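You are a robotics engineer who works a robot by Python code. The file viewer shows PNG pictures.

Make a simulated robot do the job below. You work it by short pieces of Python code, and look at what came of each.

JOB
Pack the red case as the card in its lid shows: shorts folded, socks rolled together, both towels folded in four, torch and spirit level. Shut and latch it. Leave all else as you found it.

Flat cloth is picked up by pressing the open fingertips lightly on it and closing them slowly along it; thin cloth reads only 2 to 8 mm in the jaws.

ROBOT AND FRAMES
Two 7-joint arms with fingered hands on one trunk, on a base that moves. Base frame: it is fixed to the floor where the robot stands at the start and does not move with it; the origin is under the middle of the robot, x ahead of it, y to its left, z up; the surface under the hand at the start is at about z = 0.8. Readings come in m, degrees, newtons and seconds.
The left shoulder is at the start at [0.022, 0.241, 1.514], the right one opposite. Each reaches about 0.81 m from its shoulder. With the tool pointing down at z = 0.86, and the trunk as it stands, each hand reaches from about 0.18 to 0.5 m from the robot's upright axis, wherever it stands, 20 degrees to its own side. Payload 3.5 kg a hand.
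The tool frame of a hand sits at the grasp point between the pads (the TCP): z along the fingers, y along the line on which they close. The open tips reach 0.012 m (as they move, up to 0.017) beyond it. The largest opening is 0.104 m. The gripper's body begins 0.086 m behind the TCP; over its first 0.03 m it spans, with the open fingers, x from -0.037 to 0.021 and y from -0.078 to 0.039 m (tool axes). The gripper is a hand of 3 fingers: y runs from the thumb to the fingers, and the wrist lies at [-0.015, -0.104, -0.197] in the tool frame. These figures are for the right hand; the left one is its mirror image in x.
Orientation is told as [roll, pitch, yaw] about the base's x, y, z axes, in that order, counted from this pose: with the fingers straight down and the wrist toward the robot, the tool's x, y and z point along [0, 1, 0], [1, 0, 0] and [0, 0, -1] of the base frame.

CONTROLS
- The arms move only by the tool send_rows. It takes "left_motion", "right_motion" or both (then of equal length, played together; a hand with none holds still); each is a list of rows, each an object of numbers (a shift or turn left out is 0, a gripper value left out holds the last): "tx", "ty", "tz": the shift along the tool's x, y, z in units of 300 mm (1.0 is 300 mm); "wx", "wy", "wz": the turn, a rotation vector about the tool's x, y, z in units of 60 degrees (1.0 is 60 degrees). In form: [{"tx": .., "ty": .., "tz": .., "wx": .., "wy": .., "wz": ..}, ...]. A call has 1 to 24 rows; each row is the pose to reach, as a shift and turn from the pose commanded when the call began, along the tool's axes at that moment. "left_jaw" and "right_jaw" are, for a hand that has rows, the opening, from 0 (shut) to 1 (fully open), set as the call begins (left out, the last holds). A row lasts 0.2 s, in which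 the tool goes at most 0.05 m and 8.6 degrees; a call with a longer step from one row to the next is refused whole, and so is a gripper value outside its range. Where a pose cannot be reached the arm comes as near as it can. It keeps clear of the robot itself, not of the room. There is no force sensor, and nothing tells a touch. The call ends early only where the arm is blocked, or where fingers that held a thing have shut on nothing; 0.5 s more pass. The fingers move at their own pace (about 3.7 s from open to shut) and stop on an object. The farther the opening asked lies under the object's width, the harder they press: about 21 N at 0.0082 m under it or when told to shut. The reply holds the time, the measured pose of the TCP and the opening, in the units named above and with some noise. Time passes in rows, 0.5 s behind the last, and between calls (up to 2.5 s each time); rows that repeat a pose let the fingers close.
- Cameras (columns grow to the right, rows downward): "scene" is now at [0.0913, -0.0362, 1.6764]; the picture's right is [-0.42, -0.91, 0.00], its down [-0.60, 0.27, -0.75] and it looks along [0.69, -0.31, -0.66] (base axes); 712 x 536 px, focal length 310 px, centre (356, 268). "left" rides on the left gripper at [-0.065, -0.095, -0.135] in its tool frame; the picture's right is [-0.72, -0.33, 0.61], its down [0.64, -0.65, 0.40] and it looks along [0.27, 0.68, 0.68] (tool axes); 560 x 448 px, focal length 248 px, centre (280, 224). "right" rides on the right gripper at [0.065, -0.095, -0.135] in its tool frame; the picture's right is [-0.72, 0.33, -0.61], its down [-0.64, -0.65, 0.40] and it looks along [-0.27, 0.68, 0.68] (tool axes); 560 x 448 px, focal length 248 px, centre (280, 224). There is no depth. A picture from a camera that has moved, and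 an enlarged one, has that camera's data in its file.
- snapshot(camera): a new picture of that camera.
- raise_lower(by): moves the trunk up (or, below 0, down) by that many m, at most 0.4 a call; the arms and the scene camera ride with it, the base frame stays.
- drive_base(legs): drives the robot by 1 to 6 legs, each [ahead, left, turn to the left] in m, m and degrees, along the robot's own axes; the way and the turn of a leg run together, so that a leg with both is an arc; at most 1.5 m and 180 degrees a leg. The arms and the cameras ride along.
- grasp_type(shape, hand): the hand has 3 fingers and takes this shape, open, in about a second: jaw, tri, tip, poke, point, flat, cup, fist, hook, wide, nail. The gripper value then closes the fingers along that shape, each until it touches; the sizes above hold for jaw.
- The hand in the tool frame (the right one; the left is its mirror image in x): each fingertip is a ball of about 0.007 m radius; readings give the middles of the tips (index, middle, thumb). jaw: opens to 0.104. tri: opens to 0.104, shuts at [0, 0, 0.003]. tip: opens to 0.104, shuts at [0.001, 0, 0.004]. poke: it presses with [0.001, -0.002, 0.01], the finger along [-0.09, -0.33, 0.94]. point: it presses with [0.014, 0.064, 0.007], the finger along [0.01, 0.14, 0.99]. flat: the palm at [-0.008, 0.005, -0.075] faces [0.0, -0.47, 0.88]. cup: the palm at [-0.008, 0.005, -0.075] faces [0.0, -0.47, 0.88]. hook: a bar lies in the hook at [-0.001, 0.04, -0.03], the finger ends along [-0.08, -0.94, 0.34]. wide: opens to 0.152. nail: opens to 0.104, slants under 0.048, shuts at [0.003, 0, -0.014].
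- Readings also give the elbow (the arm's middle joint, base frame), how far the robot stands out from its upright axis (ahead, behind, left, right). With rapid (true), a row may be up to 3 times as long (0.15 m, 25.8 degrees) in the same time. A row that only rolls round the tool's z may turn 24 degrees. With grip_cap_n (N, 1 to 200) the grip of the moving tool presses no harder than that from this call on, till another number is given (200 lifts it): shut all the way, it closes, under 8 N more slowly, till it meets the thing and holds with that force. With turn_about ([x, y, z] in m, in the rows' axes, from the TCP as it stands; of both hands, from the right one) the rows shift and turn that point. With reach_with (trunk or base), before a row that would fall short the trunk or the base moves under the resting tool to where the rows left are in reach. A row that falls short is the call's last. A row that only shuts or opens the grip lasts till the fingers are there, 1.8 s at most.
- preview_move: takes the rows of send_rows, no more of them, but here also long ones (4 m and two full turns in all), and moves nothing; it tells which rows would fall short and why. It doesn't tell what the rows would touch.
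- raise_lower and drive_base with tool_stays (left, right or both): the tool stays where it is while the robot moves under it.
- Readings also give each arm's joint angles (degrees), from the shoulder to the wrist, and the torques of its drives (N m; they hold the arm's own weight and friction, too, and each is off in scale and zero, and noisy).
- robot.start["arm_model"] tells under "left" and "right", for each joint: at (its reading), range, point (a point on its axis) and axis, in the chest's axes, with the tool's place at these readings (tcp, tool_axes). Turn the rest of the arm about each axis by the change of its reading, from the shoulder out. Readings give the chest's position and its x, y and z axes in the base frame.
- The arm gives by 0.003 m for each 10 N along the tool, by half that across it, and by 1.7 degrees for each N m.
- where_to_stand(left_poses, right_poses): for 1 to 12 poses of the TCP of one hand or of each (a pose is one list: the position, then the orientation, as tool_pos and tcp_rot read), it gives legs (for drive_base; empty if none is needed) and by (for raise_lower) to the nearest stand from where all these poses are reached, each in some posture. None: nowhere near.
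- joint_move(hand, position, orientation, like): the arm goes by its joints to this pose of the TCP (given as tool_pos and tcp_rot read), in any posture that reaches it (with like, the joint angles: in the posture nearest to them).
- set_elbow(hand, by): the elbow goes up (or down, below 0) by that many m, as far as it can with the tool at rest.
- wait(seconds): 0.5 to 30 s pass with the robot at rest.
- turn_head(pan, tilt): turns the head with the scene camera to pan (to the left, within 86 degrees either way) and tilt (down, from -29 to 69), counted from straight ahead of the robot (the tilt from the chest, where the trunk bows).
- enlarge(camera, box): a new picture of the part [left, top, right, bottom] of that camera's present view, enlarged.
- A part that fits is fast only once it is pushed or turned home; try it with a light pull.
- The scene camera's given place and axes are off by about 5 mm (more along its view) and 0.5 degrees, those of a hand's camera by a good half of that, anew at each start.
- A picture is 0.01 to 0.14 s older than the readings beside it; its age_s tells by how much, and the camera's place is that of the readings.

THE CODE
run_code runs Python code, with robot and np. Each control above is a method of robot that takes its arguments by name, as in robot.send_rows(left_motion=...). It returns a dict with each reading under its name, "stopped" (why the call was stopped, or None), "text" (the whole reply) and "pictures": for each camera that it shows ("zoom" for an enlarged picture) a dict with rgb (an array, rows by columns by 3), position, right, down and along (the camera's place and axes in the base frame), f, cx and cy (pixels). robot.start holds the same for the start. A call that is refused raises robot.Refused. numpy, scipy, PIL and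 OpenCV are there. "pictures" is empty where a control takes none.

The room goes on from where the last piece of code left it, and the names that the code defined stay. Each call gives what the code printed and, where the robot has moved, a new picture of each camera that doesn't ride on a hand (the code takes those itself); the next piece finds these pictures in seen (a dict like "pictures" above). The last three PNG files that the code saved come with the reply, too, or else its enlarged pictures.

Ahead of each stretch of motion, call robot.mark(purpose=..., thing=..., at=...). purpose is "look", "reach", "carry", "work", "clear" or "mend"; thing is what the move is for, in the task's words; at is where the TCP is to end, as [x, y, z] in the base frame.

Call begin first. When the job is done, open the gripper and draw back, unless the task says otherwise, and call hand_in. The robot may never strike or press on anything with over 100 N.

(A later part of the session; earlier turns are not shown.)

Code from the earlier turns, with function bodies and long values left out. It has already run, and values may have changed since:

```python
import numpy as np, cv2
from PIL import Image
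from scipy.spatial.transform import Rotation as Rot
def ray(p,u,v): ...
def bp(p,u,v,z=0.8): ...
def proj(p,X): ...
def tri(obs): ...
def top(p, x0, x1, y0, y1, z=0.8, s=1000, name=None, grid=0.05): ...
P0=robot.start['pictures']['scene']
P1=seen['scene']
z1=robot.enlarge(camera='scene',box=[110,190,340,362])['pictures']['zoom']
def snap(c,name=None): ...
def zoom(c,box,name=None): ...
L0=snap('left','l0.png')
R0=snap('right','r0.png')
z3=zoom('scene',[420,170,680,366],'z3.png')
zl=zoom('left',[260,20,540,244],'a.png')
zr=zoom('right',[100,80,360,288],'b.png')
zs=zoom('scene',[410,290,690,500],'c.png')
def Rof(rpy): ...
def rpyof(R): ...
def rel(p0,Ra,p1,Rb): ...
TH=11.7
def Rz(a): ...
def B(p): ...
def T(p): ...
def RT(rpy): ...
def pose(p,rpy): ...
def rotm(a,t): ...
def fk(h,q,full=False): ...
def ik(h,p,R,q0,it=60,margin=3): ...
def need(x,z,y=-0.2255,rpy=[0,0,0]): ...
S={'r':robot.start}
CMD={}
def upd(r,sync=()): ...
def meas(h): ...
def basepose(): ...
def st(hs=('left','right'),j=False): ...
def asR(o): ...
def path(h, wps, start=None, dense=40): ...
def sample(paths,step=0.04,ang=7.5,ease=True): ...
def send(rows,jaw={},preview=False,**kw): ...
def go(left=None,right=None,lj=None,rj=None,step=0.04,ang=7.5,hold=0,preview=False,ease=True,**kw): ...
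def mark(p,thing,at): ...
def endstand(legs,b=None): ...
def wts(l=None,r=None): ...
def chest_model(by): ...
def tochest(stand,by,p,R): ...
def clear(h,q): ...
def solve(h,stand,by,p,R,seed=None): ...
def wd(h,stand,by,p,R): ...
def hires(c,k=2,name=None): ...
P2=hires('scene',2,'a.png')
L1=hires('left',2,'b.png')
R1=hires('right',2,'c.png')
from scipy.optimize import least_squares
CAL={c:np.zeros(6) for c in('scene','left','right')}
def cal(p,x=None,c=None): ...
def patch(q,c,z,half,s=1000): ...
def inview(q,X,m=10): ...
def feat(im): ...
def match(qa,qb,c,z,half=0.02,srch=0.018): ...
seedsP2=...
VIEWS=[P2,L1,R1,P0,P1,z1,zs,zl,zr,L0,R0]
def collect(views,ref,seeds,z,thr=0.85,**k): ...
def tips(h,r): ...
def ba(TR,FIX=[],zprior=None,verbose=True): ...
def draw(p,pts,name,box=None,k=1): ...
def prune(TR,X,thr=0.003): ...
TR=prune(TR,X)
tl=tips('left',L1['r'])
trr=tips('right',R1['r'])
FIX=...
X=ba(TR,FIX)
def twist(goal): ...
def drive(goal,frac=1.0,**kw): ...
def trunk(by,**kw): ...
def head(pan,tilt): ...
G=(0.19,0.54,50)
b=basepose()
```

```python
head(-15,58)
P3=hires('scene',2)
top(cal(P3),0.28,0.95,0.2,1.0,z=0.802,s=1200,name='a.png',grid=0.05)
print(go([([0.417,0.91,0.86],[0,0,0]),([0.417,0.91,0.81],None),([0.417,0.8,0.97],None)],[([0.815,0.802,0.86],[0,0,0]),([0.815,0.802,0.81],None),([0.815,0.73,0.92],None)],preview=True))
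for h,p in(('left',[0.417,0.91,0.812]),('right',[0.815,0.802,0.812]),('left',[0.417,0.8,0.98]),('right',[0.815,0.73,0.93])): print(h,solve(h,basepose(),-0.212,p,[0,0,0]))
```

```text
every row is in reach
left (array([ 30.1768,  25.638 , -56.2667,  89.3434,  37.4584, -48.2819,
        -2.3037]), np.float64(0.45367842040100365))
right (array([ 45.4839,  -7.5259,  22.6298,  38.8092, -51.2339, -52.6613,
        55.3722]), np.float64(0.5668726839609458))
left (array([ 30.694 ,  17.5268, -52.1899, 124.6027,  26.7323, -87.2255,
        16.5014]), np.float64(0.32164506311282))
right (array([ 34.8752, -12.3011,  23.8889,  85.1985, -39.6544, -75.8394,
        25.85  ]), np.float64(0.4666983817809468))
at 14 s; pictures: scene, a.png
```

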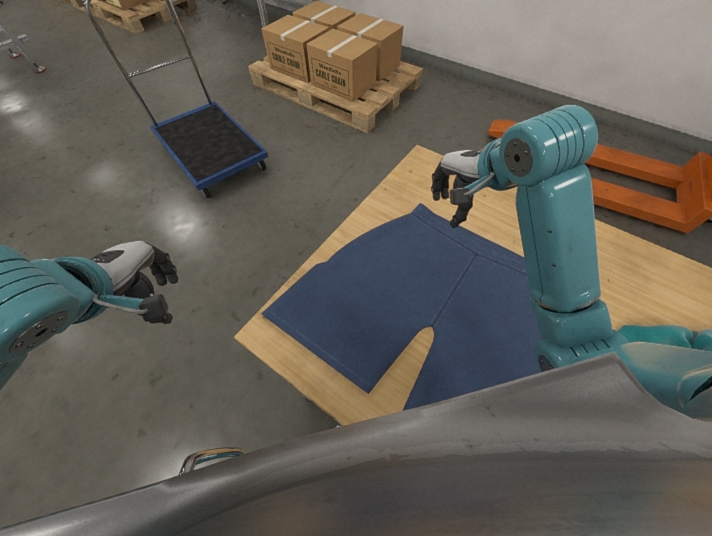

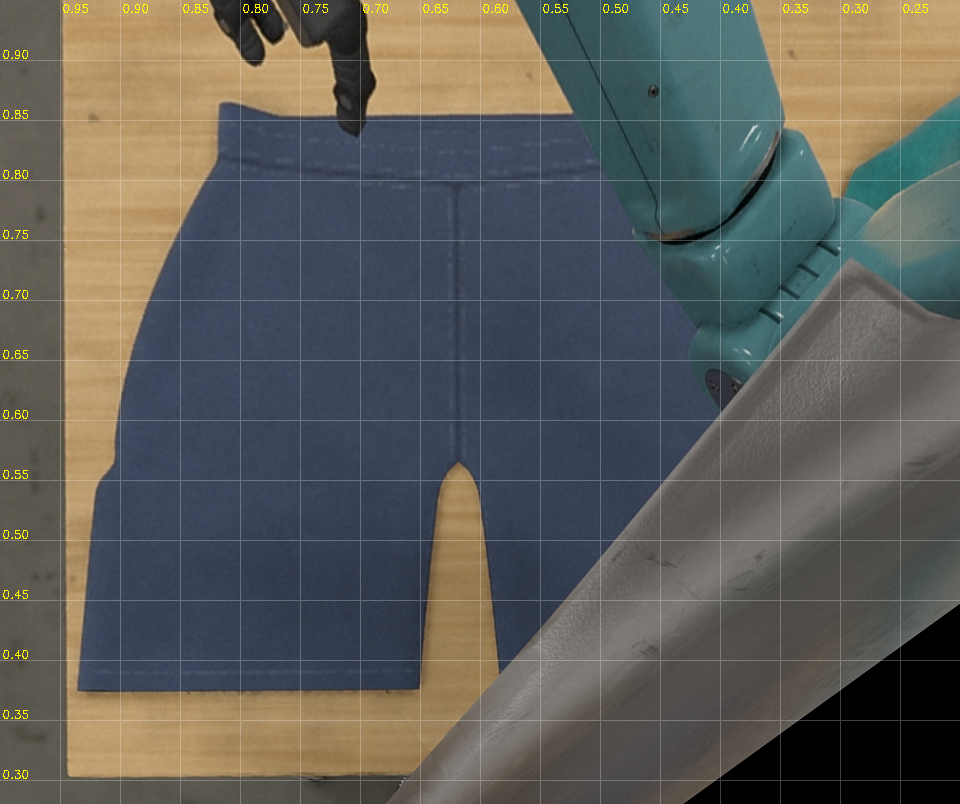

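```python
mark('reach','shorts',[0.418,0.912,0.812])
go([([0.418,0.912,0.87],[0,0,0]),([0.418,0.912,0.824],None)],[([0.818,0.802,0.87],[0,0,0]),([0.818,0.802,0.824],None)],lj=0.056,rj=0.056); st(j=True)
print(S['r']['left_fingertips'],S['r']['right_fingertips'])
def hz(c,name=None,half=110):
    cx,cy=(292,272) if c=='left' else (268,272)
    p=zoom(c,[cx-half*1.25,cy-half,cx+half*1.25,cy+half],name); p['cam']=c; p['r']=S['r']; return p
def both(name='a.png',half=110):
    a=hz('left',half=half);b=hz('right',half=half); Image.fromarray(np.hstack([a['rgb'],b['rgb']])).save(name); return a,b
La,Ra_=both()
```

```text
left T [0.4182 0.912  0.8238] rpy [0.  0.  0.1] err mm [ 0.2  0.  -0.2] w 0.0548
   q [33.1, 27.2, -59.1, 90.8, 38.6, -48.6, 0.6] tq [8.69, 0.93, 3.94, 4.51, 0.01, 0.5, 0.05] elbow [0.0384 0.9101 1.065 ]
right T [0.8181 0.802  0.8241] rpy [-0.1 -0.1  0.2] err mm [ 0.1 -0.   0.1] w 0.0548
   q [45.3, 7.9, -22.1, 41.7, -14.6, -63.6, 69.7] tq [16.89, 1.55, 1.25, 6.26, -0.27, 0.12, 0.01] elbow [0.5645 0.5612 1.095 ]
t 16.0 base [ 0.1883  0.5351 50.1   ] chest z 1.3023
[[-0.0052, 0.0343, 0.0039], [0.0102, 0.0353, 0.0038], [0.0004, -0.0365, 0.0031]] [[0.0062, 0.0348, 0.0042], [-0.0108, 0.0355, 0.0035], [0.0002, -0.036, 0.0035]]
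at 16 s; pictures: scene, a.png
```

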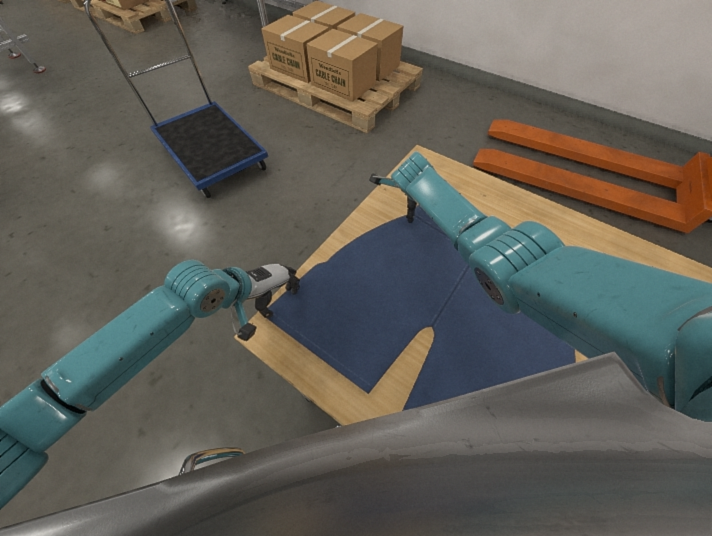

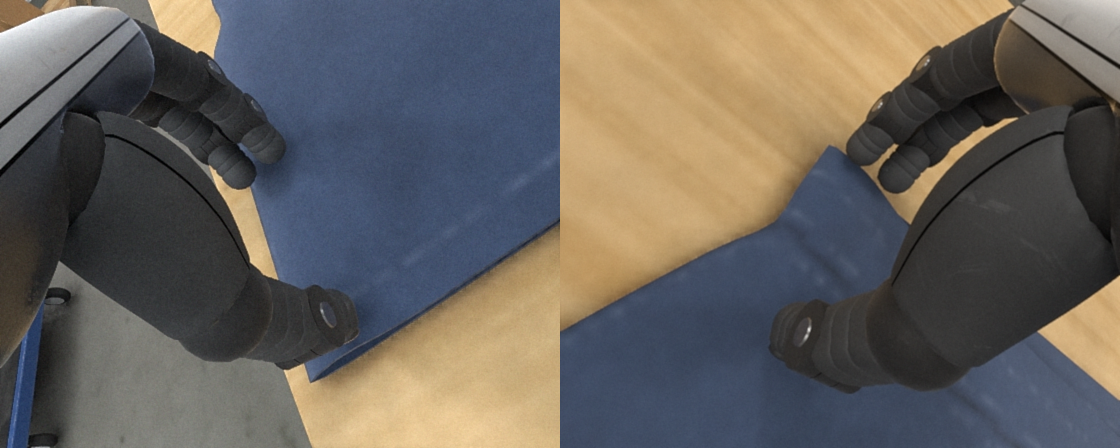

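```python
print(tri([(cal(La),310,382),(cal(P3),*proj(cal(P3),[0.375,0.935,0.802]))]),tri([(cal(Ra_),270,146),(cal(P3),*proj(cal(P3),[0.864,0.818,0.802]))]))
def tq(h,n=4):
    return np.array(S['r'][h+'_joint torques'])
def force(h,tau0,r=None):
    r=r or S['r']; q=r[h+'_joint angles']; p,R,pts,axs=fk(h,q,True)
    J=np.cross(axs,p-pts)   # 7x3
    d=np.array(r[h+'_joint torques'])-tau0
    w=1/(0.03+0.015*np.abs(tau0)); F=np.linalg.lstsq(J*w[:,None],-d*w,rcond=None)[0]
    return Rz(-TH)@np.array(r['chest axes']).T@F
def dz(h,z): return [([CMD[h][0][0],CMD[h][0][1],z],None)]
go(dz('left',0.818),dz('right',0.818)); tau={h:tq(h) for h in CMD}; st(j=True)
for z in (0.8145,0.8125):
    go(dz('left',z),dz('right',z))
    print(z,[(h,np.round((meas(h)[0]-CMD[h][0])*1000,1),np.round(force(h,tau[h]),1),np.array(S['r'][h+'_fingertips'])[:,2]) for h in CMD])
both()
```

```text
(array([0.3737, 0.9317, 0.8097]), [array([ 1.7, -1.1]), array([-0.5, -0.3])]) (array([0.8557, 0.8156, 0.8085]), [array([ 3., -3.]), array([-0.7,  1.1])])
left T [0.4184 0.9121 0.8183] rpy [0.  0.  0.1] err mm [0.4 0.1 0.3] w 0.0548
   q [32.9, 26.9, -59.2, 89.7, 38.6, -47.7, 0.1] tq [8.94, 0.82, 3.83, 4.29, 0.07, 0.54, 0.04] elbow [0.0391 0.9089 1.064 ]
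right T [0.8179 0.8021 0.8182] rpy [-0.1 -0.1  0.2] err mm [-0.1  0.1  0.2] w 0.0548
   q [45.8, 7.5, -22.3, 39.4, -15.0, -62.0, 70.4] tq [16.93, 1.52, 1.34, 6.22, -0.23, 0.16, -0.02] elbow [0.5642 0.5643 1.096 ]
t 16.8 base [ 0.1883  0.5351 50.1   ] chest z 1.3023
0.8145 [('left', array([0.3, 0.3, 0.1]), array([-1.6,  0.2,  2. ]), array([0.0039, 0.0038, 0.0031])), ('right', array([-0. , -0.2,  0.5]), array([ 2.1, -0. , -2.2]), array([0.0042, 0.0035, 0.0035]))]
0.8125 [('left', array([0.4, 0.2, 0.9]), array([0.4, 0.3, 1.7]), array([0.0039, 0.0038, 0.0031])), ('right', array([0.1, 0.1, 0.7]), array([ 1.5, -1. ,  0.8]), array([0.0042, 0.0035, 0.0035]))]
at 18 s; pictures: scene, a.png
```

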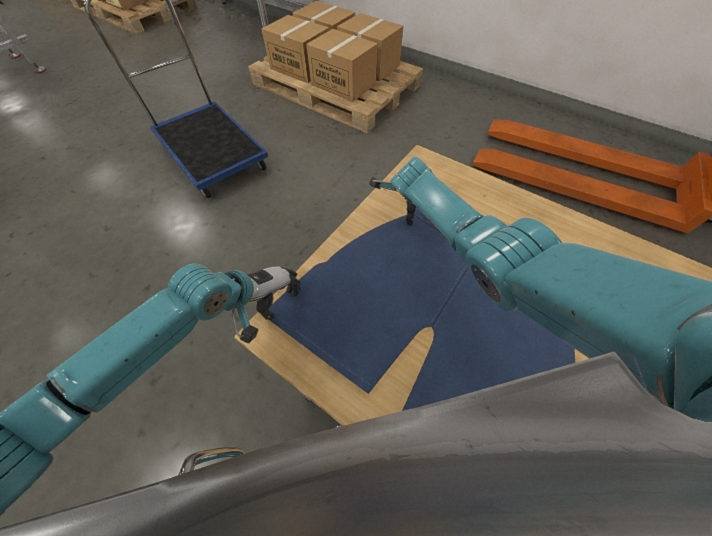

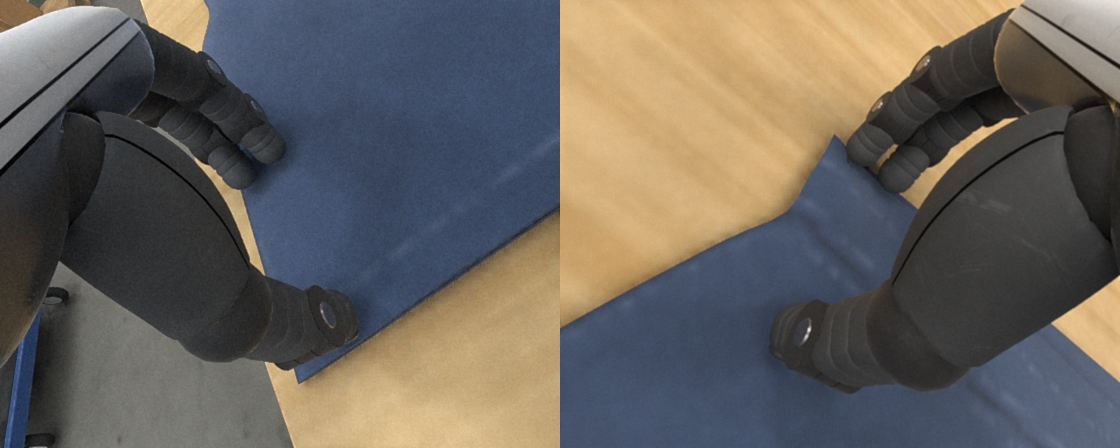

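```python
go(dz('left',0.811),dz('right',0.811))
print([(h,np.round((meas(h)[0]-CMD[h][0])*1000,1),np.round(force(h,tau[h]),1),np.array(S['r'][h+'_fingertips'])[:,2]) for h in CMD])
mark('work','shorts',CMD['left'][0])
def jaws(lj=None,rj=None,n=1,**kw):
    rows={h:[CMD[h]]*n for h,w in(('left',lj),('right',rj)) if w is not None}
    return send(rows,{'left':lj,'right':rj},**kw)
jaws(0,0,n=10); st()
print([(h,np.round(force(h,tau[h]),1),np.array(S['r'][h+'_fingertips'])) for h in CMD])
both()
```

```text
[('left', array([0.5, 0.2, 2.3]), array([-0.1,  0.5,  4.2]), array([0.0039, 0.0038, 0.0031])), ('right', array([0.2, 0. , 1.9]), array([ 1.7, -1.1,  2.1]), array([0.0042, 0.0035, 0.0035]))]
left T [0.4191 0.9113 0.8134] rpy [ 0.  -0.2  0.2] err mm [ 1.1 -0.7  2.4] w 0.0
right T [0.8172 0.8033 0.8136] rpy [0.  0.  0.3] err mm [-0.8  1.3  2.6] w 0.0
t 23.0 base [ 0.1883  0.5351 50.1   ] chest z 1.3023
[('left', array([ 2.1, -0.5,  3.7]), array([[-0.0085,  0.0031,  0.0051],
       [ 0.0118,  0.0016,  0.0041],
       [ 0.0011, -0.0087,  0.0028]])), ('right', array([-3.1, -0.5,  5.5]), array([[ 0.0052, -0.0047,  0.0015],
       [-0.0108, -0.0039,  0.0017],
       [-0.0003, -0.0197,  0.0036]]))]
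at 23 s; pictures: scene, a.png
```

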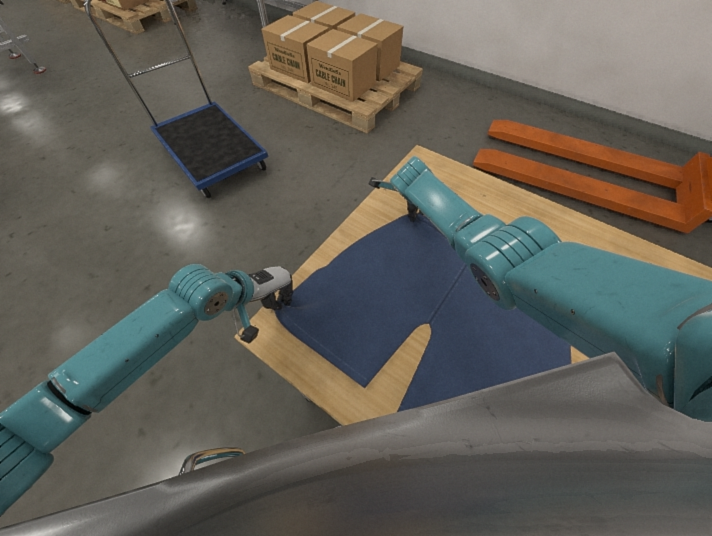

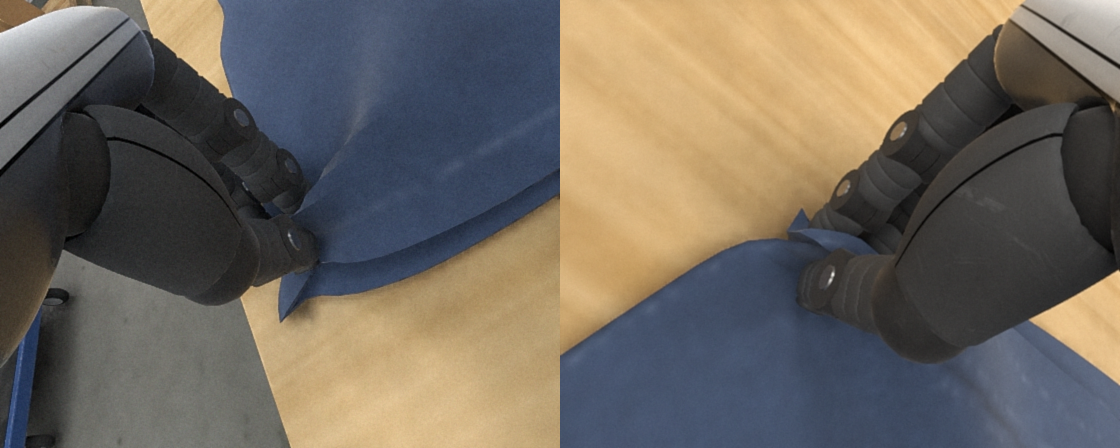

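```python
go([([0.418,0.908,0.86],None)],[([0.818,0.798,0.855],None)],step=0.015); st()
print([(h,np.array(S['r'][h+'_fingertips'])) for h in CMD])
both()
```

```text
left T [0.4183 0.9085 0.86  ] rpy [0.  0.  0.2] err mm [0.3 0.5 0. ] w 0.0
right T [0.817  0.7987 0.8542] rpy [-0.1  0.   0.3] err mm [-1.   0.7 -0.8] w 0.0
t 24.4 base [ 0.1883  0.5351 50.1   ] chest z 1.3023
[('left', array([[-0.0085,  0.0031,  0.0051],
       [ 0.0113,  0.0032,  0.0042],
       [ 0.0011, -0.0087,  0.0028]])), ('right', array([[ 0.0043, -0.0046,  0.0025],
       [-0.0108, -0.0039,  0.0017],
       [-0.0008, -0.0198,  0.0037]]))]
at 24 s; pictures: scene, a.png
```

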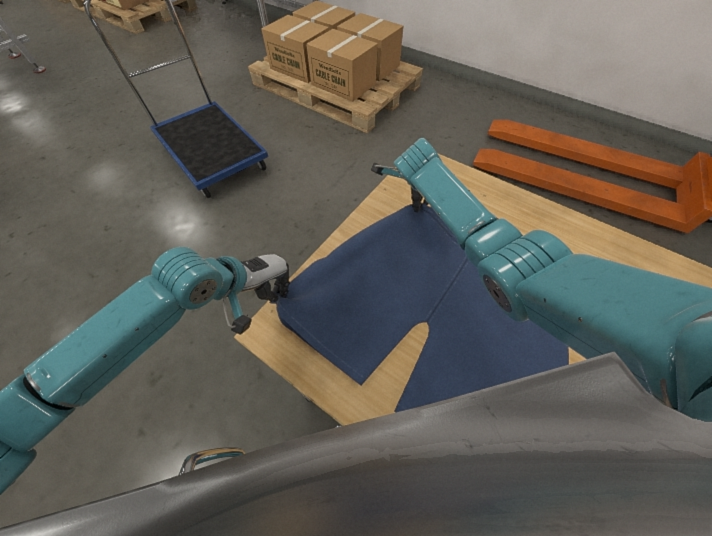

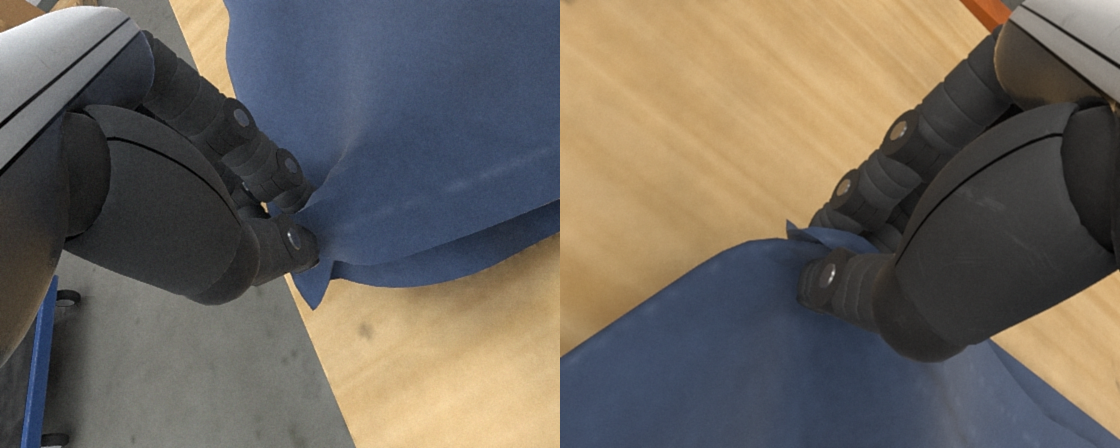

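```python
P4=hires('scene',2)
top(cal(P4),0.28,0.95,0.2,1.0,z=0.805,s=1200,name='a.png',grid=0.05)
def pv(stand,left=None,right=None,**k):
    # preview as if the base stood at 'stand' (present trunk height)
    b=basepose(); M=Rz(b[2]-stand[2])
    f=lambda w:None if w is None else [(M@(np.array(p)-[stand[0],stand[1],0])+[b[0],b[1],0],M@asR(o)) for p,o in w]
    return go(f(left),f(right),preview=True,**k)
for v0 in (0.1,0.15,0.2,0.25,0.3):
    s=(0.19,v0,50)
    print(v0,'L',[(y,t) for y in(-45,-30,-15,0) for t in (0,30) if solve('left',s,-0.212,[0.418,0.335,0.825],[t,0,y])[0] is not None],'R',[(y,t) for y in(0,20) for t in (0,30,45) if solve('right',s,-0.212,[0.818,0.445,0.825],[t,0,y])[0] is not None])
print(Rof([30,0,0]))
```

```text
0.1 L [(-45, 0), (-45, 30), (-30, 0), (-30, 30), (-15, 0), (-15, 30), (0, 0), (0, 30)] R [(0, 30), (0, 45), (20, 30)]
0.15 L [(-45, 0), (-45, 30), (-30, 0), (-30, 30), (-15, 0), (0, 0)] R [(0, 30), (0, 45), (20, 0), (20, 30), (20, 45)]
0.2 L [(-45, 0), (-30, 0), (-15, 0), (0, 0)] R [(0, 0), (0, 30), (0, 45), (20, 0), (20, 30), (20, 45)]
0.25 L [(-45, 0), (-30, 0), (-15, 0)] R [(0, 0), (0, 30), (0, 45), (20, 0), (20, 30), (20, 45)]
0.3 L [(-45, 0)] R [(0, 0), (0, 30), (0, 45), (20, 0), (20, 30), (20, 45)]
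[[ 0.     1.     0.   ]
 [ 0.866  0.     0.5  ]
 [ 0.5    0.    -0.866]]
at 25 s; pictures: a.png
```

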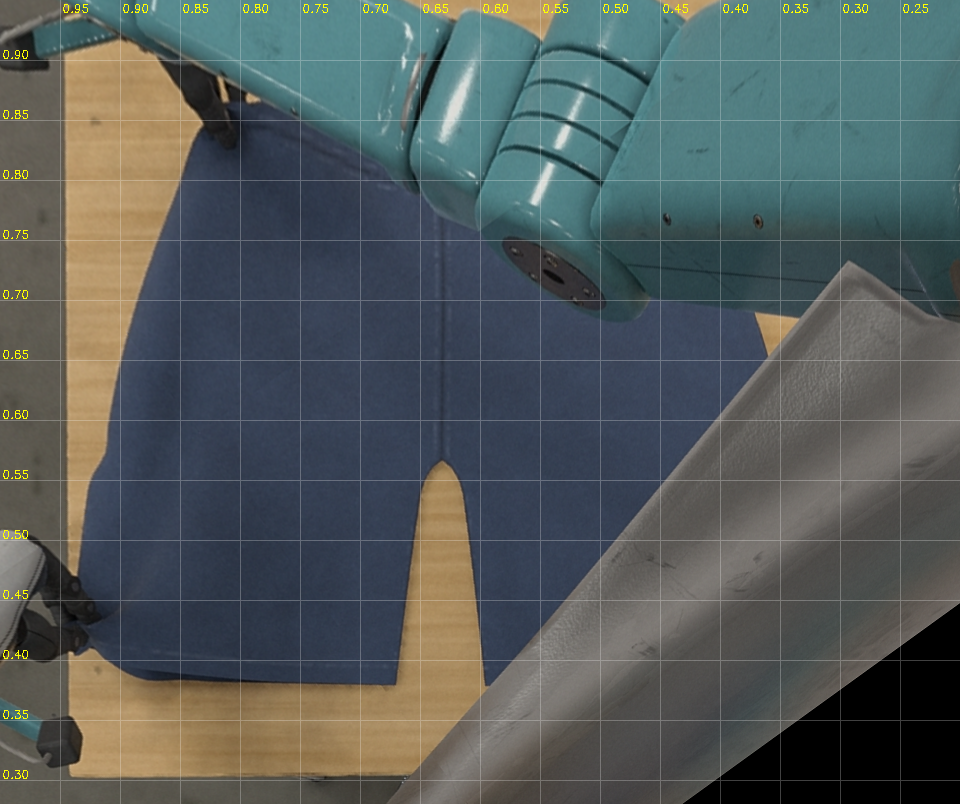

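```python
Lw=[([0.420,0.875,0.925],None),([0.420,0.79,1.005],None)];Rw=[([0.816,0.775,0.89],None),([0.816,0.735,0.925],None)]
t=go(Lw,Rw,preview=True); print(t)
print(pv((0.19,0.2,50),[([0.42,0.59,1.005],[0,0,0]),([0.42,0.45,0.96],[0,0,0]),([0.42,0.35,0.83],[0,0,0])],[([0.816,0.535,0.925],[0,0,0]),([0.816,0.49,0.89],[15,0,0]),([0.816,0.455,0.83],[30,0,0])]))
if t.startswith('every'):
    go(Lw,Rw,step=0.025); st()
    b=basepose(); drive((b[0],b[1]-0.2,b[2]))
    both(half=200)
```

```text
every row is in reach
every row is in reach
left T [0.42   0.7897 1.0052] rpy [0.1 0.  0.2] err mm [-0.  -0.3  0.2] w 0.0
right T [0.8159 0.7353 0.9247] rpy [-0.1 -0.1  0.2] err mm [-0.1  0.3 -0.3] w 0.0
t 27.2 base [ 0.1883  0.5351 50.1   ] chest z 1.3025
left T [0.4221 0.5916 1.005 ] rpy [0.  0.  0.3] err mm [0. 0. 0.] w 0.0
right T [0.8179 0.5372 0.9249] rpy [ 0.  -0.1  0.3] err mm [0. 0. 0.] w 0.0
t 29.1 base [ 0.1944  0.3323 50.3   ] chest z 1.3025
Traceback (most recent call last):
  File "code26", line 7, in <module>
    both(half=200)
    ~~~~^^^^^^^^^^
  File "code21", line 8, in both
    a=hz('left',half=half);b=hz('right',half=half); Image.fromarray(np.hstack([a['rgb'],b['rgb']])).save(name); return a,b
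  File "code21", line 6, in hz
    p=zoom(c,[cx-half*1.25,cy-half,cx+half*1.25,cy+half],name); p['cam']=c; p['r']=S['r']; return p
  File "code4", line 7, in zoom
    p=robot.enlarge(camera=c,box=[int(b) for b in box])['pictures']['zoom']
      ~~~~~~~~~~~~~^^^^^^^^^^^^^^^^^^^^^^^^^^^^^^^^^^^^
Refused: 472 is not a number from 0 to 448
at 29 s; pictures: scene
```

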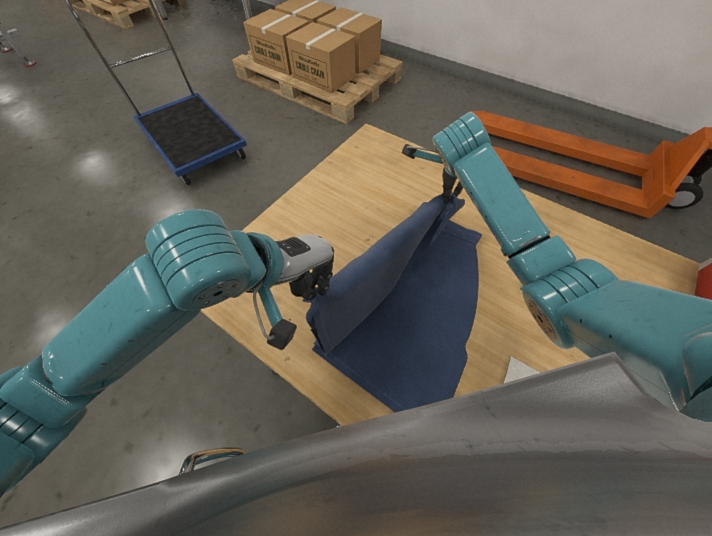

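```python
drive((0.19,0.2,50),tool_stays='both')
def hands(name='b.png'):
    a=snap('left');b=snap('right');a['cam']='left';b['cam']='right';a['r']=b['r']=S['r']; Image.fromarray(np.hstack([a['rgb'],b['rgb']])).save(name); return a,b
La,Ra_=hands()
P5=hires('scene',2)
top(cal(P5),0.28,0.95,0.2,0.8,z=0.806,s=1200,name='a.png',grid=0.05)
```

```text
left T [0.4236 0.592  1.0046] rpy [0.  0.  0.5] err mm [0. 0. 0.] w 0.0
right T [0.8188 0.538  0.9247] rpy [ 0.  -0.1  0.1] err mm [0. 0. 0.] w 0.0
t 33.8 base [ 0.187   0.1986 50.2   ] chest z 1.3025
at 34 s; pictures: scene, b.png, a.png
```

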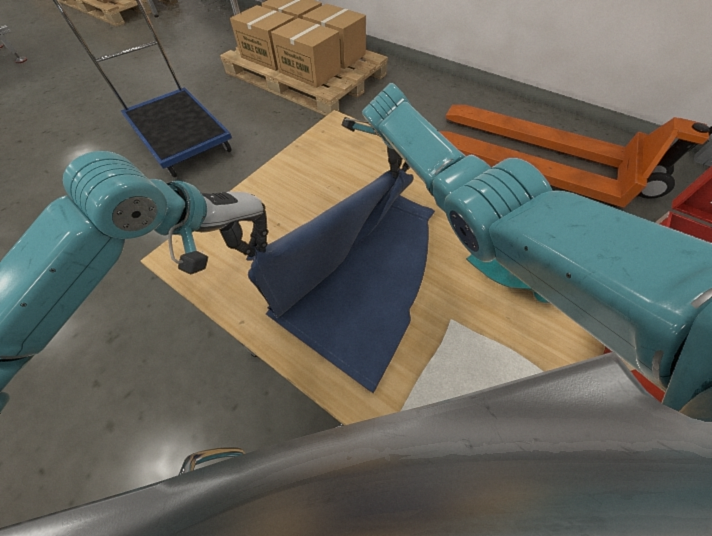

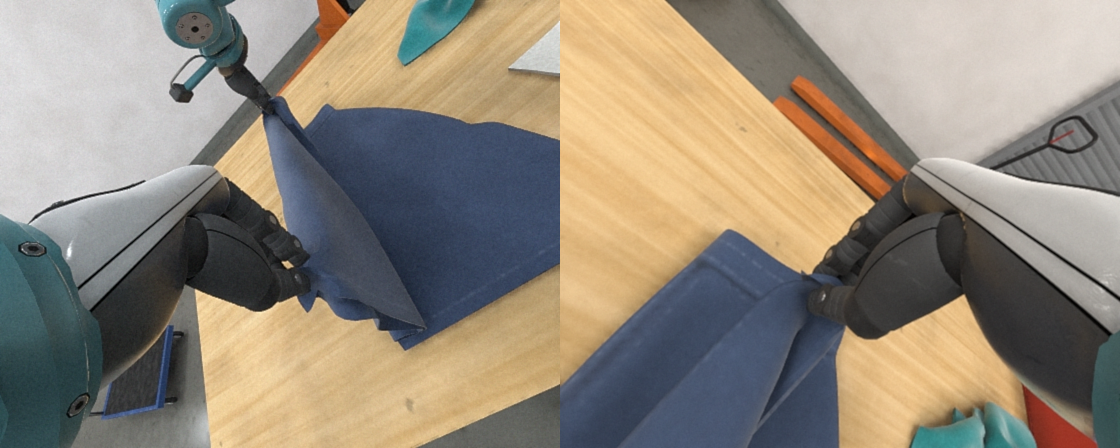

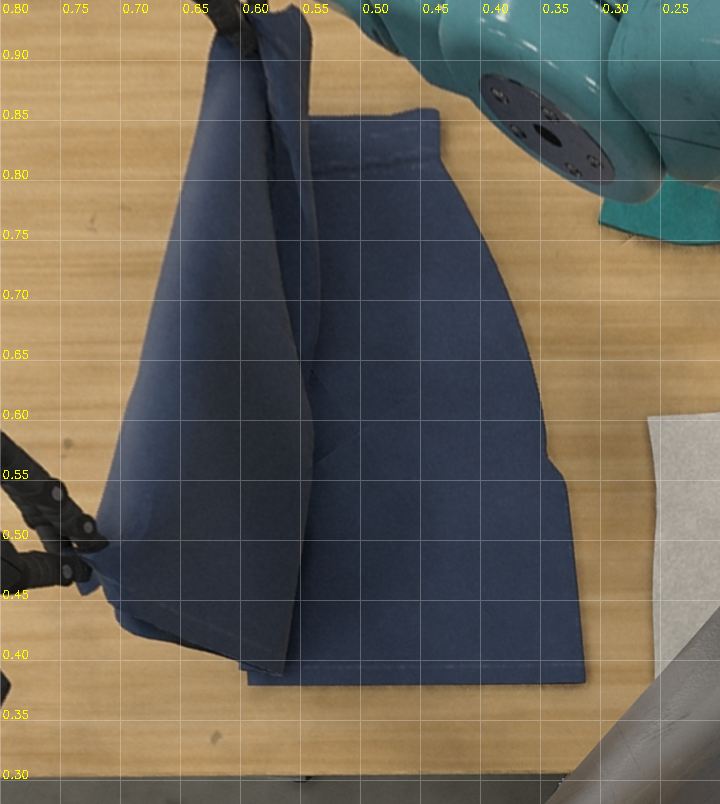

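```python
za=zoom('scene',[230,160,450,325],'a.png'); zb=zoom('left',[250,200,460,368],'b.png'); zc=zoom('right',[20,200,330,448],'c.png')
za['cam']='scene';zb['cam']='left'
```

```text
at 34 s; pictures: a.png, b.png, c.png
```

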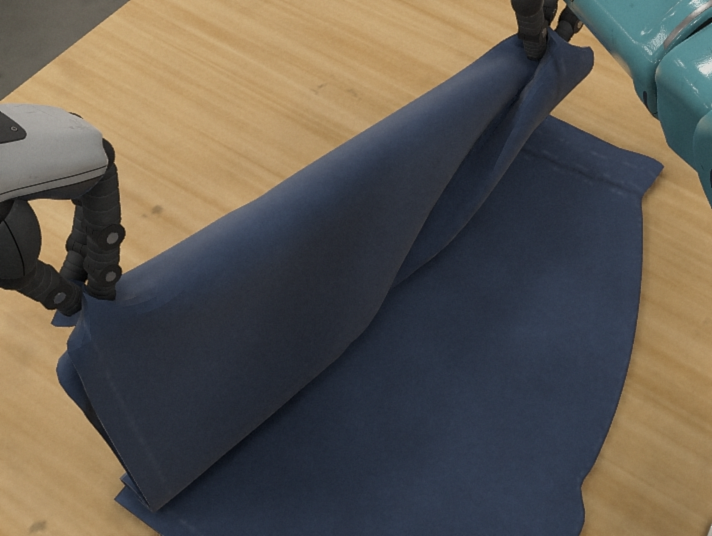

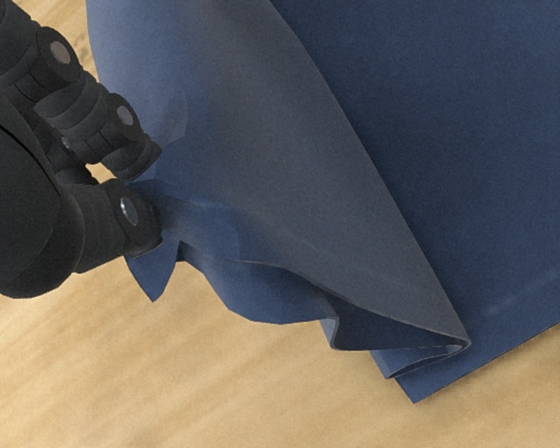

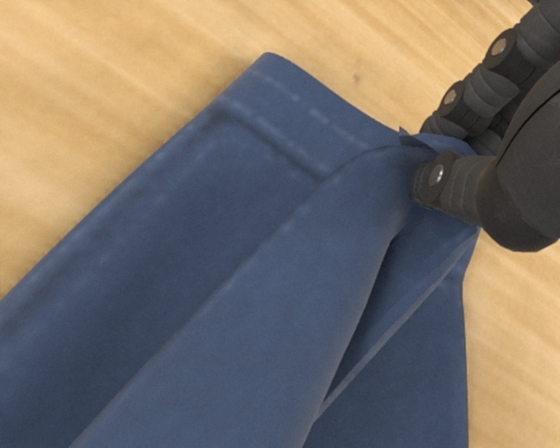

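```python
for rl in ([35,0,0],[25,0,0],[15,0,0],[35,0,-20],[25,0,-20],[0,0,0]):
    print(rl,go([([0.422,0.46,0.96],None),([0.422,0.345,0.85],rl),([0.422,0.33,0.828],rl)],None,preview=True))
for rr in ([60,0,0],[45,0,0]):
    print(rr,go(None,[([0.82,0.49,0.895],None),([0.82,0.455,0.845],rr),([0.82,0.445,0.828],rr)],preview=True))
```

```text
[35, 0, 0] left hand would fall short: row 7, 8, 9, 10 (row 7: the arm would meet the robot's body; short by 0.022 m and 5.0 degrees; the last pose is in reach with the trunk moved by 0.05 m; with reach_with the robot looks for a place from which the rows are in reach)
[25, 0, 0] left hand would fall short: row 7, 8, 9, 10 (row 7: the arm would meet the robot's body; short by 0.003 m and 0.0 degrees; the last pose is in reach with the trunk moved by 0.05 m; with reach_with the robot looks for a place from which the rows are in reach)
[15, 0, 0] left hand would fall short: row 8, 9, 10 (row 8: the arm would meet the robot's body; short by 0.011 m and 1.0 degrees; the last pose is in reach with the trunk moved by 0.05 m; with reach_with the robot looks for a place from which the rows are in reach)
[35, 0, -20] left hand would fall short: row 8, 9, 10, 11 (row 8: the arm would meet the robot's body; short by 0.02 m and 5.0 degrees; the last pose is in reach with the trunk moved by 0.05 m; with reach_with the robot looks for a place from which the rows are in reach)
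[25, 0, -20] left hand would fall short: row 8, 9, 10 (row 8: the arm would meet the robot's body; short by 0.015 m and 3.0 degrees; the last pose is in reach with the trunk moved by 0.05 m; with reach_with the robot looks for a place from which the rows are in reach)
[0, 0, 0] every row is in reach
[60, 0, 0] every row is in reach
[45, 0, 0] every row is in reach
at 34 s; pictures: scene
```

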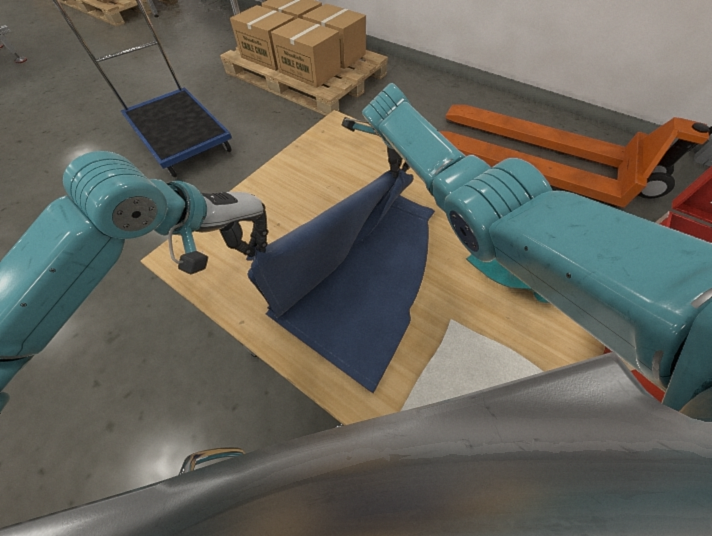

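```python
mark('work','shorts',[0.422,0.335,0.825])
go([([0.422,0.46,0.96],None),([0.422,0.36,0.865],[0,0,0])],[([0.82,0.495,0.895],[20,0,0]),([0.82,0.462,0.85],[50,0,0])],step=0.025); st()
La,Ra_=hands()
P5=hires('scene',2)
top(cal(P5),0.28,0.95,0.2,0.8,z=0.81,s=1200,name='a.png',grid=0.05)
```

```text
left T [0.4228 0.3598 0.8654] rpy [ 0.1 -0.2  0.1] err mm [ 0.8 -0.2  0.4] w 0.0
right T [0.8195 0.4609 0.8493] rpy [50.   0.1  0.1] err mm [-0.5 -1.1 -0.7] w 0.0
t 37.5 base [ 0.1869  0.1985 50.2   ] chest z 1.3022
at 38 s; pictures: scene, b.png, a.png
```

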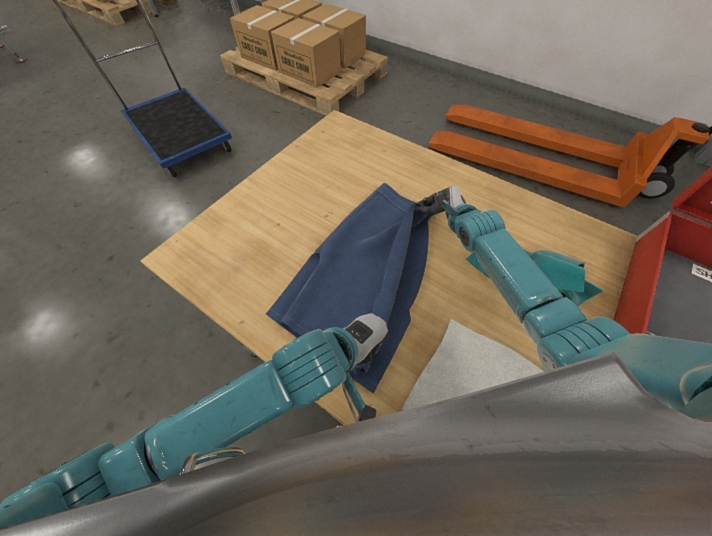

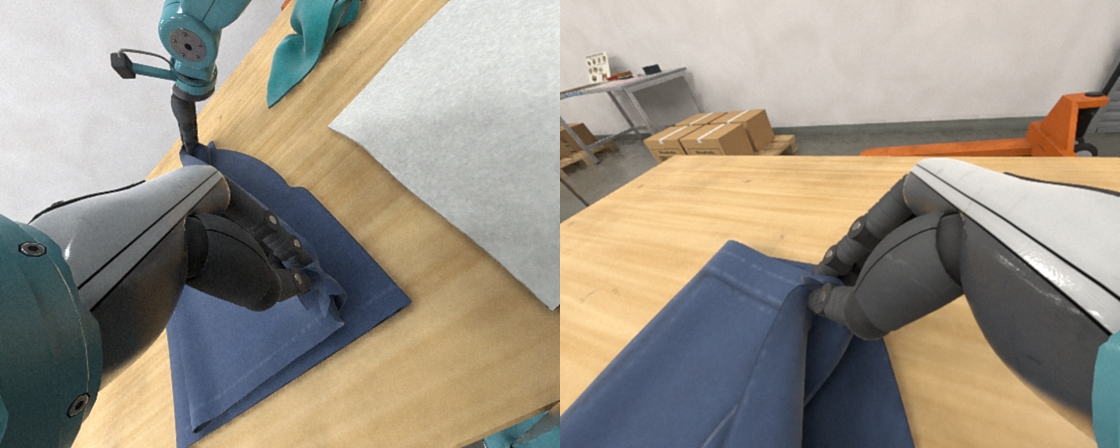

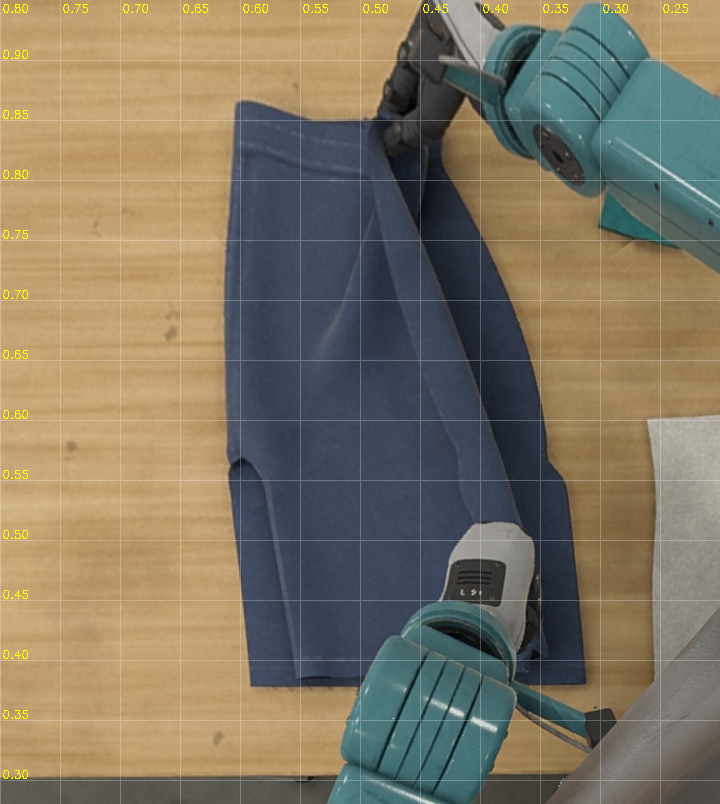

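```python
for s in [(0.19,0.2,50),(0.19,0.1,50),(0.16,0.1,50),(0.16,0.05,55),(0.17,0.0,60),(0.13,0.12,50),(0.17,0.05,65)]:
    o=[]
    for tl in (45,60,75):
        a=pv(s,[([0.422,0.47,0.96],[20,0,0]),([0.422,0.367,0.845],[tl,0,0])],None)
        b=pv(s,None,[([0.82,0.55,0.93],[40,0,0]),([0.82,0.488,0.845],[tl,0,0])])
        o.append((tl,a[:5] if a.startswith('every') else a[24:95],b[:5] if b.startswith('every') else b[24:95]))
    print(s); [print('   ',x) for x in o]
```

```text
(0.19, 0.2, 50)
    (45, "rt: row 6, 7, 8, 9 (row 6: the arm would meet the robot's body; short b", 'every')
    (60, "rt: row 6, 7, 8, 9, 10 (row 6: the arm would meet the robot's body; sho", 'every')
    (75, "rt: row 6, 7, 8, 9, 10, 11, 12 (row 6: the arm would meet the robot's b", 'every')
(0.19, 0.1, 50)
    (45, 'every', 'every')
    (60, 'every', 'ort: row 9 (row 9: the arm is stretched; short by 0.009 m and 2.0 degre')
    (75, 'every', 'ort: row 9, 10, 11 (row 9: the arm is stretched; short by 0.005 m and 1')
(0.16, 0.1, 50)
    (45, 'every', 'ort: row 6, 7, 8, 9 (row 6: the arm is stretched; short by 0.019 m and ')
    (60, 'every', 'ort: row 6, 7, 8, 9 (row 6: the arm is stretched; short by 0.017 m and ')
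    (75, 'every', 'ort: row 6, 7, 8, 9, 10, 11 (row 6: the arm is stretched; short by 0.01')
(0.16, 0.05, 55)
    (45, 'every', 'ort: row 5, 6, 7, 8, 9 (row 5: the arm is stretched; short by 0.016 m a')
    (60, 'every', 'ort: row 5, 6, 7, 8, 9 (row 5: the arm is stretched; short by 0.017 m a')
    (75, 'every', 'ort: row 5, 6, 7, 8, 9, 10, 11 (row 5: the arm is stretched; short by 0')
(0.17, 0.0, 60)
    (45, 'every', 'ort: row 5, 6, 7, 8, 9 (row 5: the arm is stretched; short by 0.031 m a')
    (60, 'every', 'ort: row 5, 6, 7, 8, 9 (row 5: the arm is stretched; short by 0.031 m a')
    (75, 'every', 'ort: row 5, 6, 7, 8, 9, 10, 11 (row 5: the arm is stretched; short by 0')
(0.13, 0.12, 50)
    (45, 'every', 'ort: row 6, 7, 8, 9 (row 6: the arm is stretched; short by 0.019 m and ')
    (60, 'every', 'ort: row 5, 6, 7, 8, 9 (row 5: the arm is stretched; short by 0.003 m a')
    (75, "rt: row 13, 14 (row 13: the arm would meet the robot's body; short by 0", 'ort: row 5, 6, 7, 8, 9, 10, 11 (row 5: the arm is stretched; short by 0')
(0.17, 0.05, 65)
    (45, 'every', 'every')
    (60, 'every', 'every')
    (75, 'every', 'ort: row 9, 10 (row 9: the arm is stretched; short by 0.015 m and 5.0 d')
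at 38 s; pictures: scene
```

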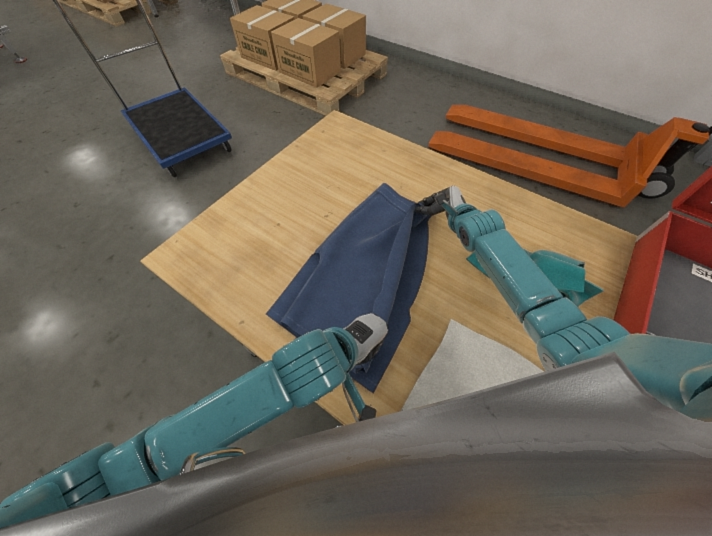

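```python
Lw=[([0.422,0.60,1.05],[30,0,0]),([0.422,0.48,0.93],[55,0,0]),([0.422,0.372,0.835],[70,0,0])]
Rw=[([0.82,0.625,0.975],[55,0,0]),([0.82,0.555,0.905],[62,0,0]),([0.82,0.488,0.838],[70,0,0])]
for s in [(0.19,0.12,55),(0.19,0.12,60),(0.2,0.1,60),(0.2,0.1,65),(0.2,0.08,65),(0.21,0.11,62),(0.2,0.14,60)]:
    a=pv(s,Lw,None);b=pv(s,None,Rw); print(s,a[:120],'|',b[:120])
```

```text
(0.19, 0.12, 55) every row is in reach | every row is in reach
(0.19, 0.12, 60) every row is in reach | every row is in reach
(0.2, 0.1, 60) every row is in reach | every row is in reach
(0.2, 0.1, 65) every row is in reach | every row is in reach
(0.2, 0.08, 65) every row is in reach | every row is in reach
(0.21, 0.11, 62) every row is in reach | every row is in reach
(0.2, 0.14, 60) every row is in reach | every row is in reach
at 38 s; pictures: scene
```

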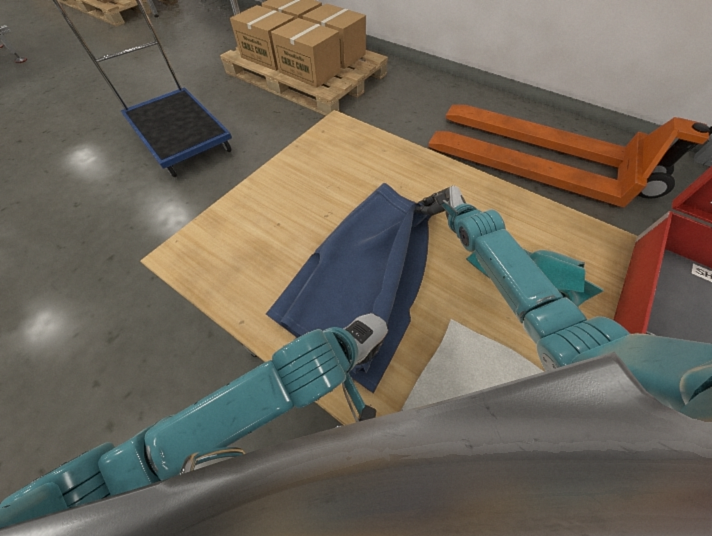

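```python
mark('mend','shorts',[0.422,0.60,1.05])
Lw=[([0.422,0.60,1.05],[25,0,0])];Rw=[([0.82,0.625,0.972],[55,0,0])]
t=go(Lw,Rw,preview=True); print(t)
if t.startswith('every'):
    go(Lw,Rw,step=0.03); st()
    drive((0.19,0.125,56),tool_stays='both')
    La,Ra_=hands()
    P5=hires('scene',2)
    top(cal(P5),0.28,0.95,0.2,0.8,z=0.81,s=1200,name='a.png',grid=0.05)
```

```text
every row is in reach
left T [0.422  0.6002 1.0501] rpy [24.8 -0.2 -0.1] err mm [-0.   0.2  0.1] w 0.0
right T [0.82   0.6251 0.9715] rpy [54.7 -0.1 -0. ] err mm [ 0.   0.1 -0.5] w 0.0
t 40.7 base [ 0.1869  0.1985 50.2   ] chest z 1.3023
left T [0.4216 0.6004 1.0502] rpy [24.9  0.2  0.1] err mm [0. 0. 0.] w 0.0
right T [0.8191 0.6263 0.9715] rpy [54.9  0.2  0.3] err mm [0. 0. 0.] w 0.0
t 43.1 base [ 0.1869  0.1289 55.8   ] chest z 1.3023
at 43 s; pictures: scene, b.png, a.png
```

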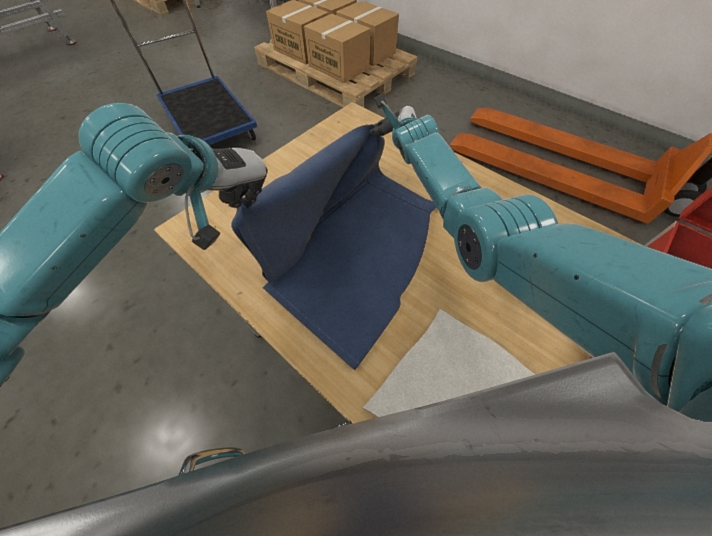

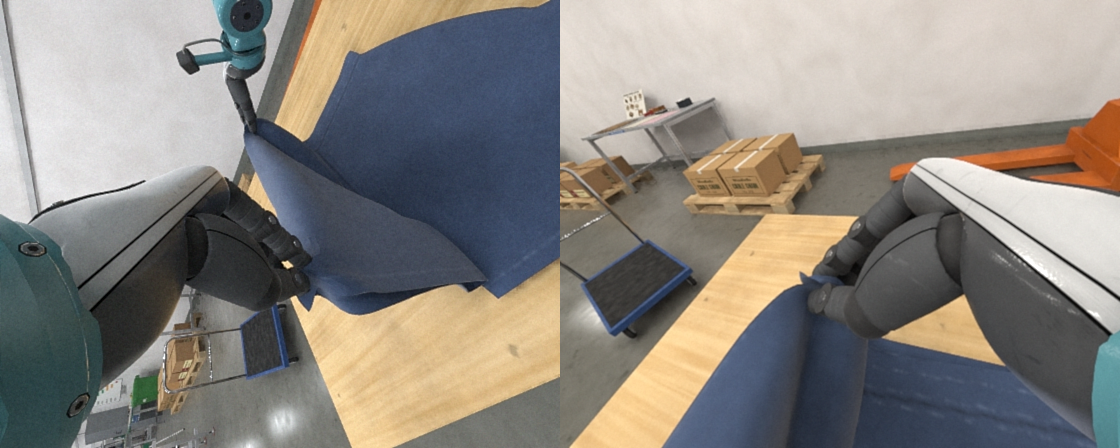

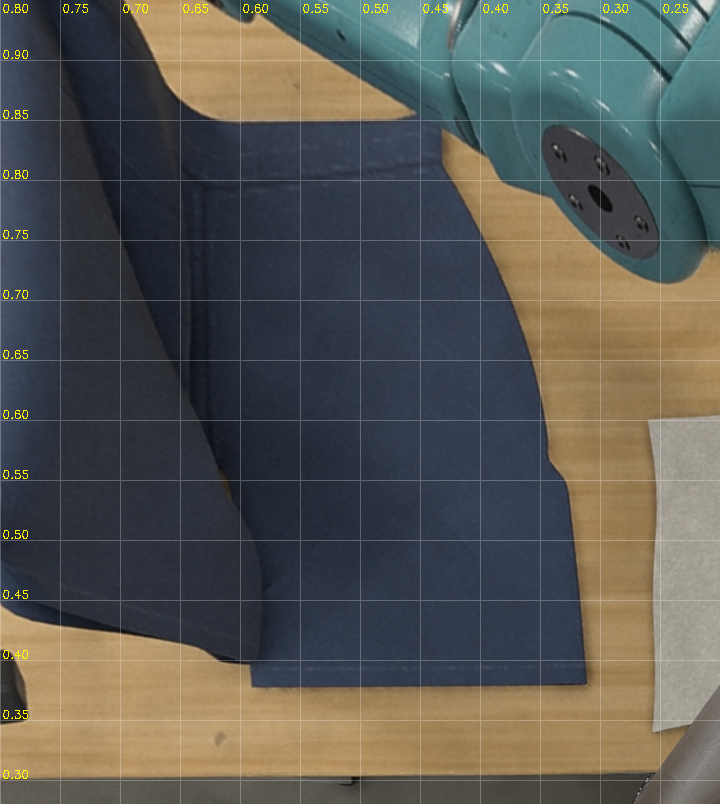

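```python
mark('work','shorts',[0.418,0.385,0.845])
Lw=[([0.418,0.575,1.0],[32,0,0]),([0.416,0.48,0.915],[50,0,0]),([0.416,0.395,0.85],[60,0,0])]
Rw=[([0.82,0.61,0.945],[58,0,0]),([0.82,0.555,0.89],[66,0,0]),([0.82,0.497,0.845],[72,0,0])]
t=go(Lw,Rw,preview=True); print(t)
if t.startswith('every'):
    go(Lw,Rw,step=0.025); st()
    La,Ra_=hands()
    P5=hires('scene',2)
    top(cal(P5),0.28,0.95,0.2,0.8,z=0.81,s=1200,name='a.png',grid=0.05)
```

```text
every row is in reach
left T [0.4172 0.3938 0.8505] rpy [60.2 -0.5 -0.1] err mm [ 1.2 -1.2  0.5] w 0.0
right T [0.8189 0.4958 0.8444] rpy [72.2  0.   0.2] err mm [-1.1 -1.2 -0.6] w 0.0
t 46.5 base [ 0.187   0.1288 55.8   ] chest z 1.3024
at 47 s; pictures: scene, b.png, a.png
```

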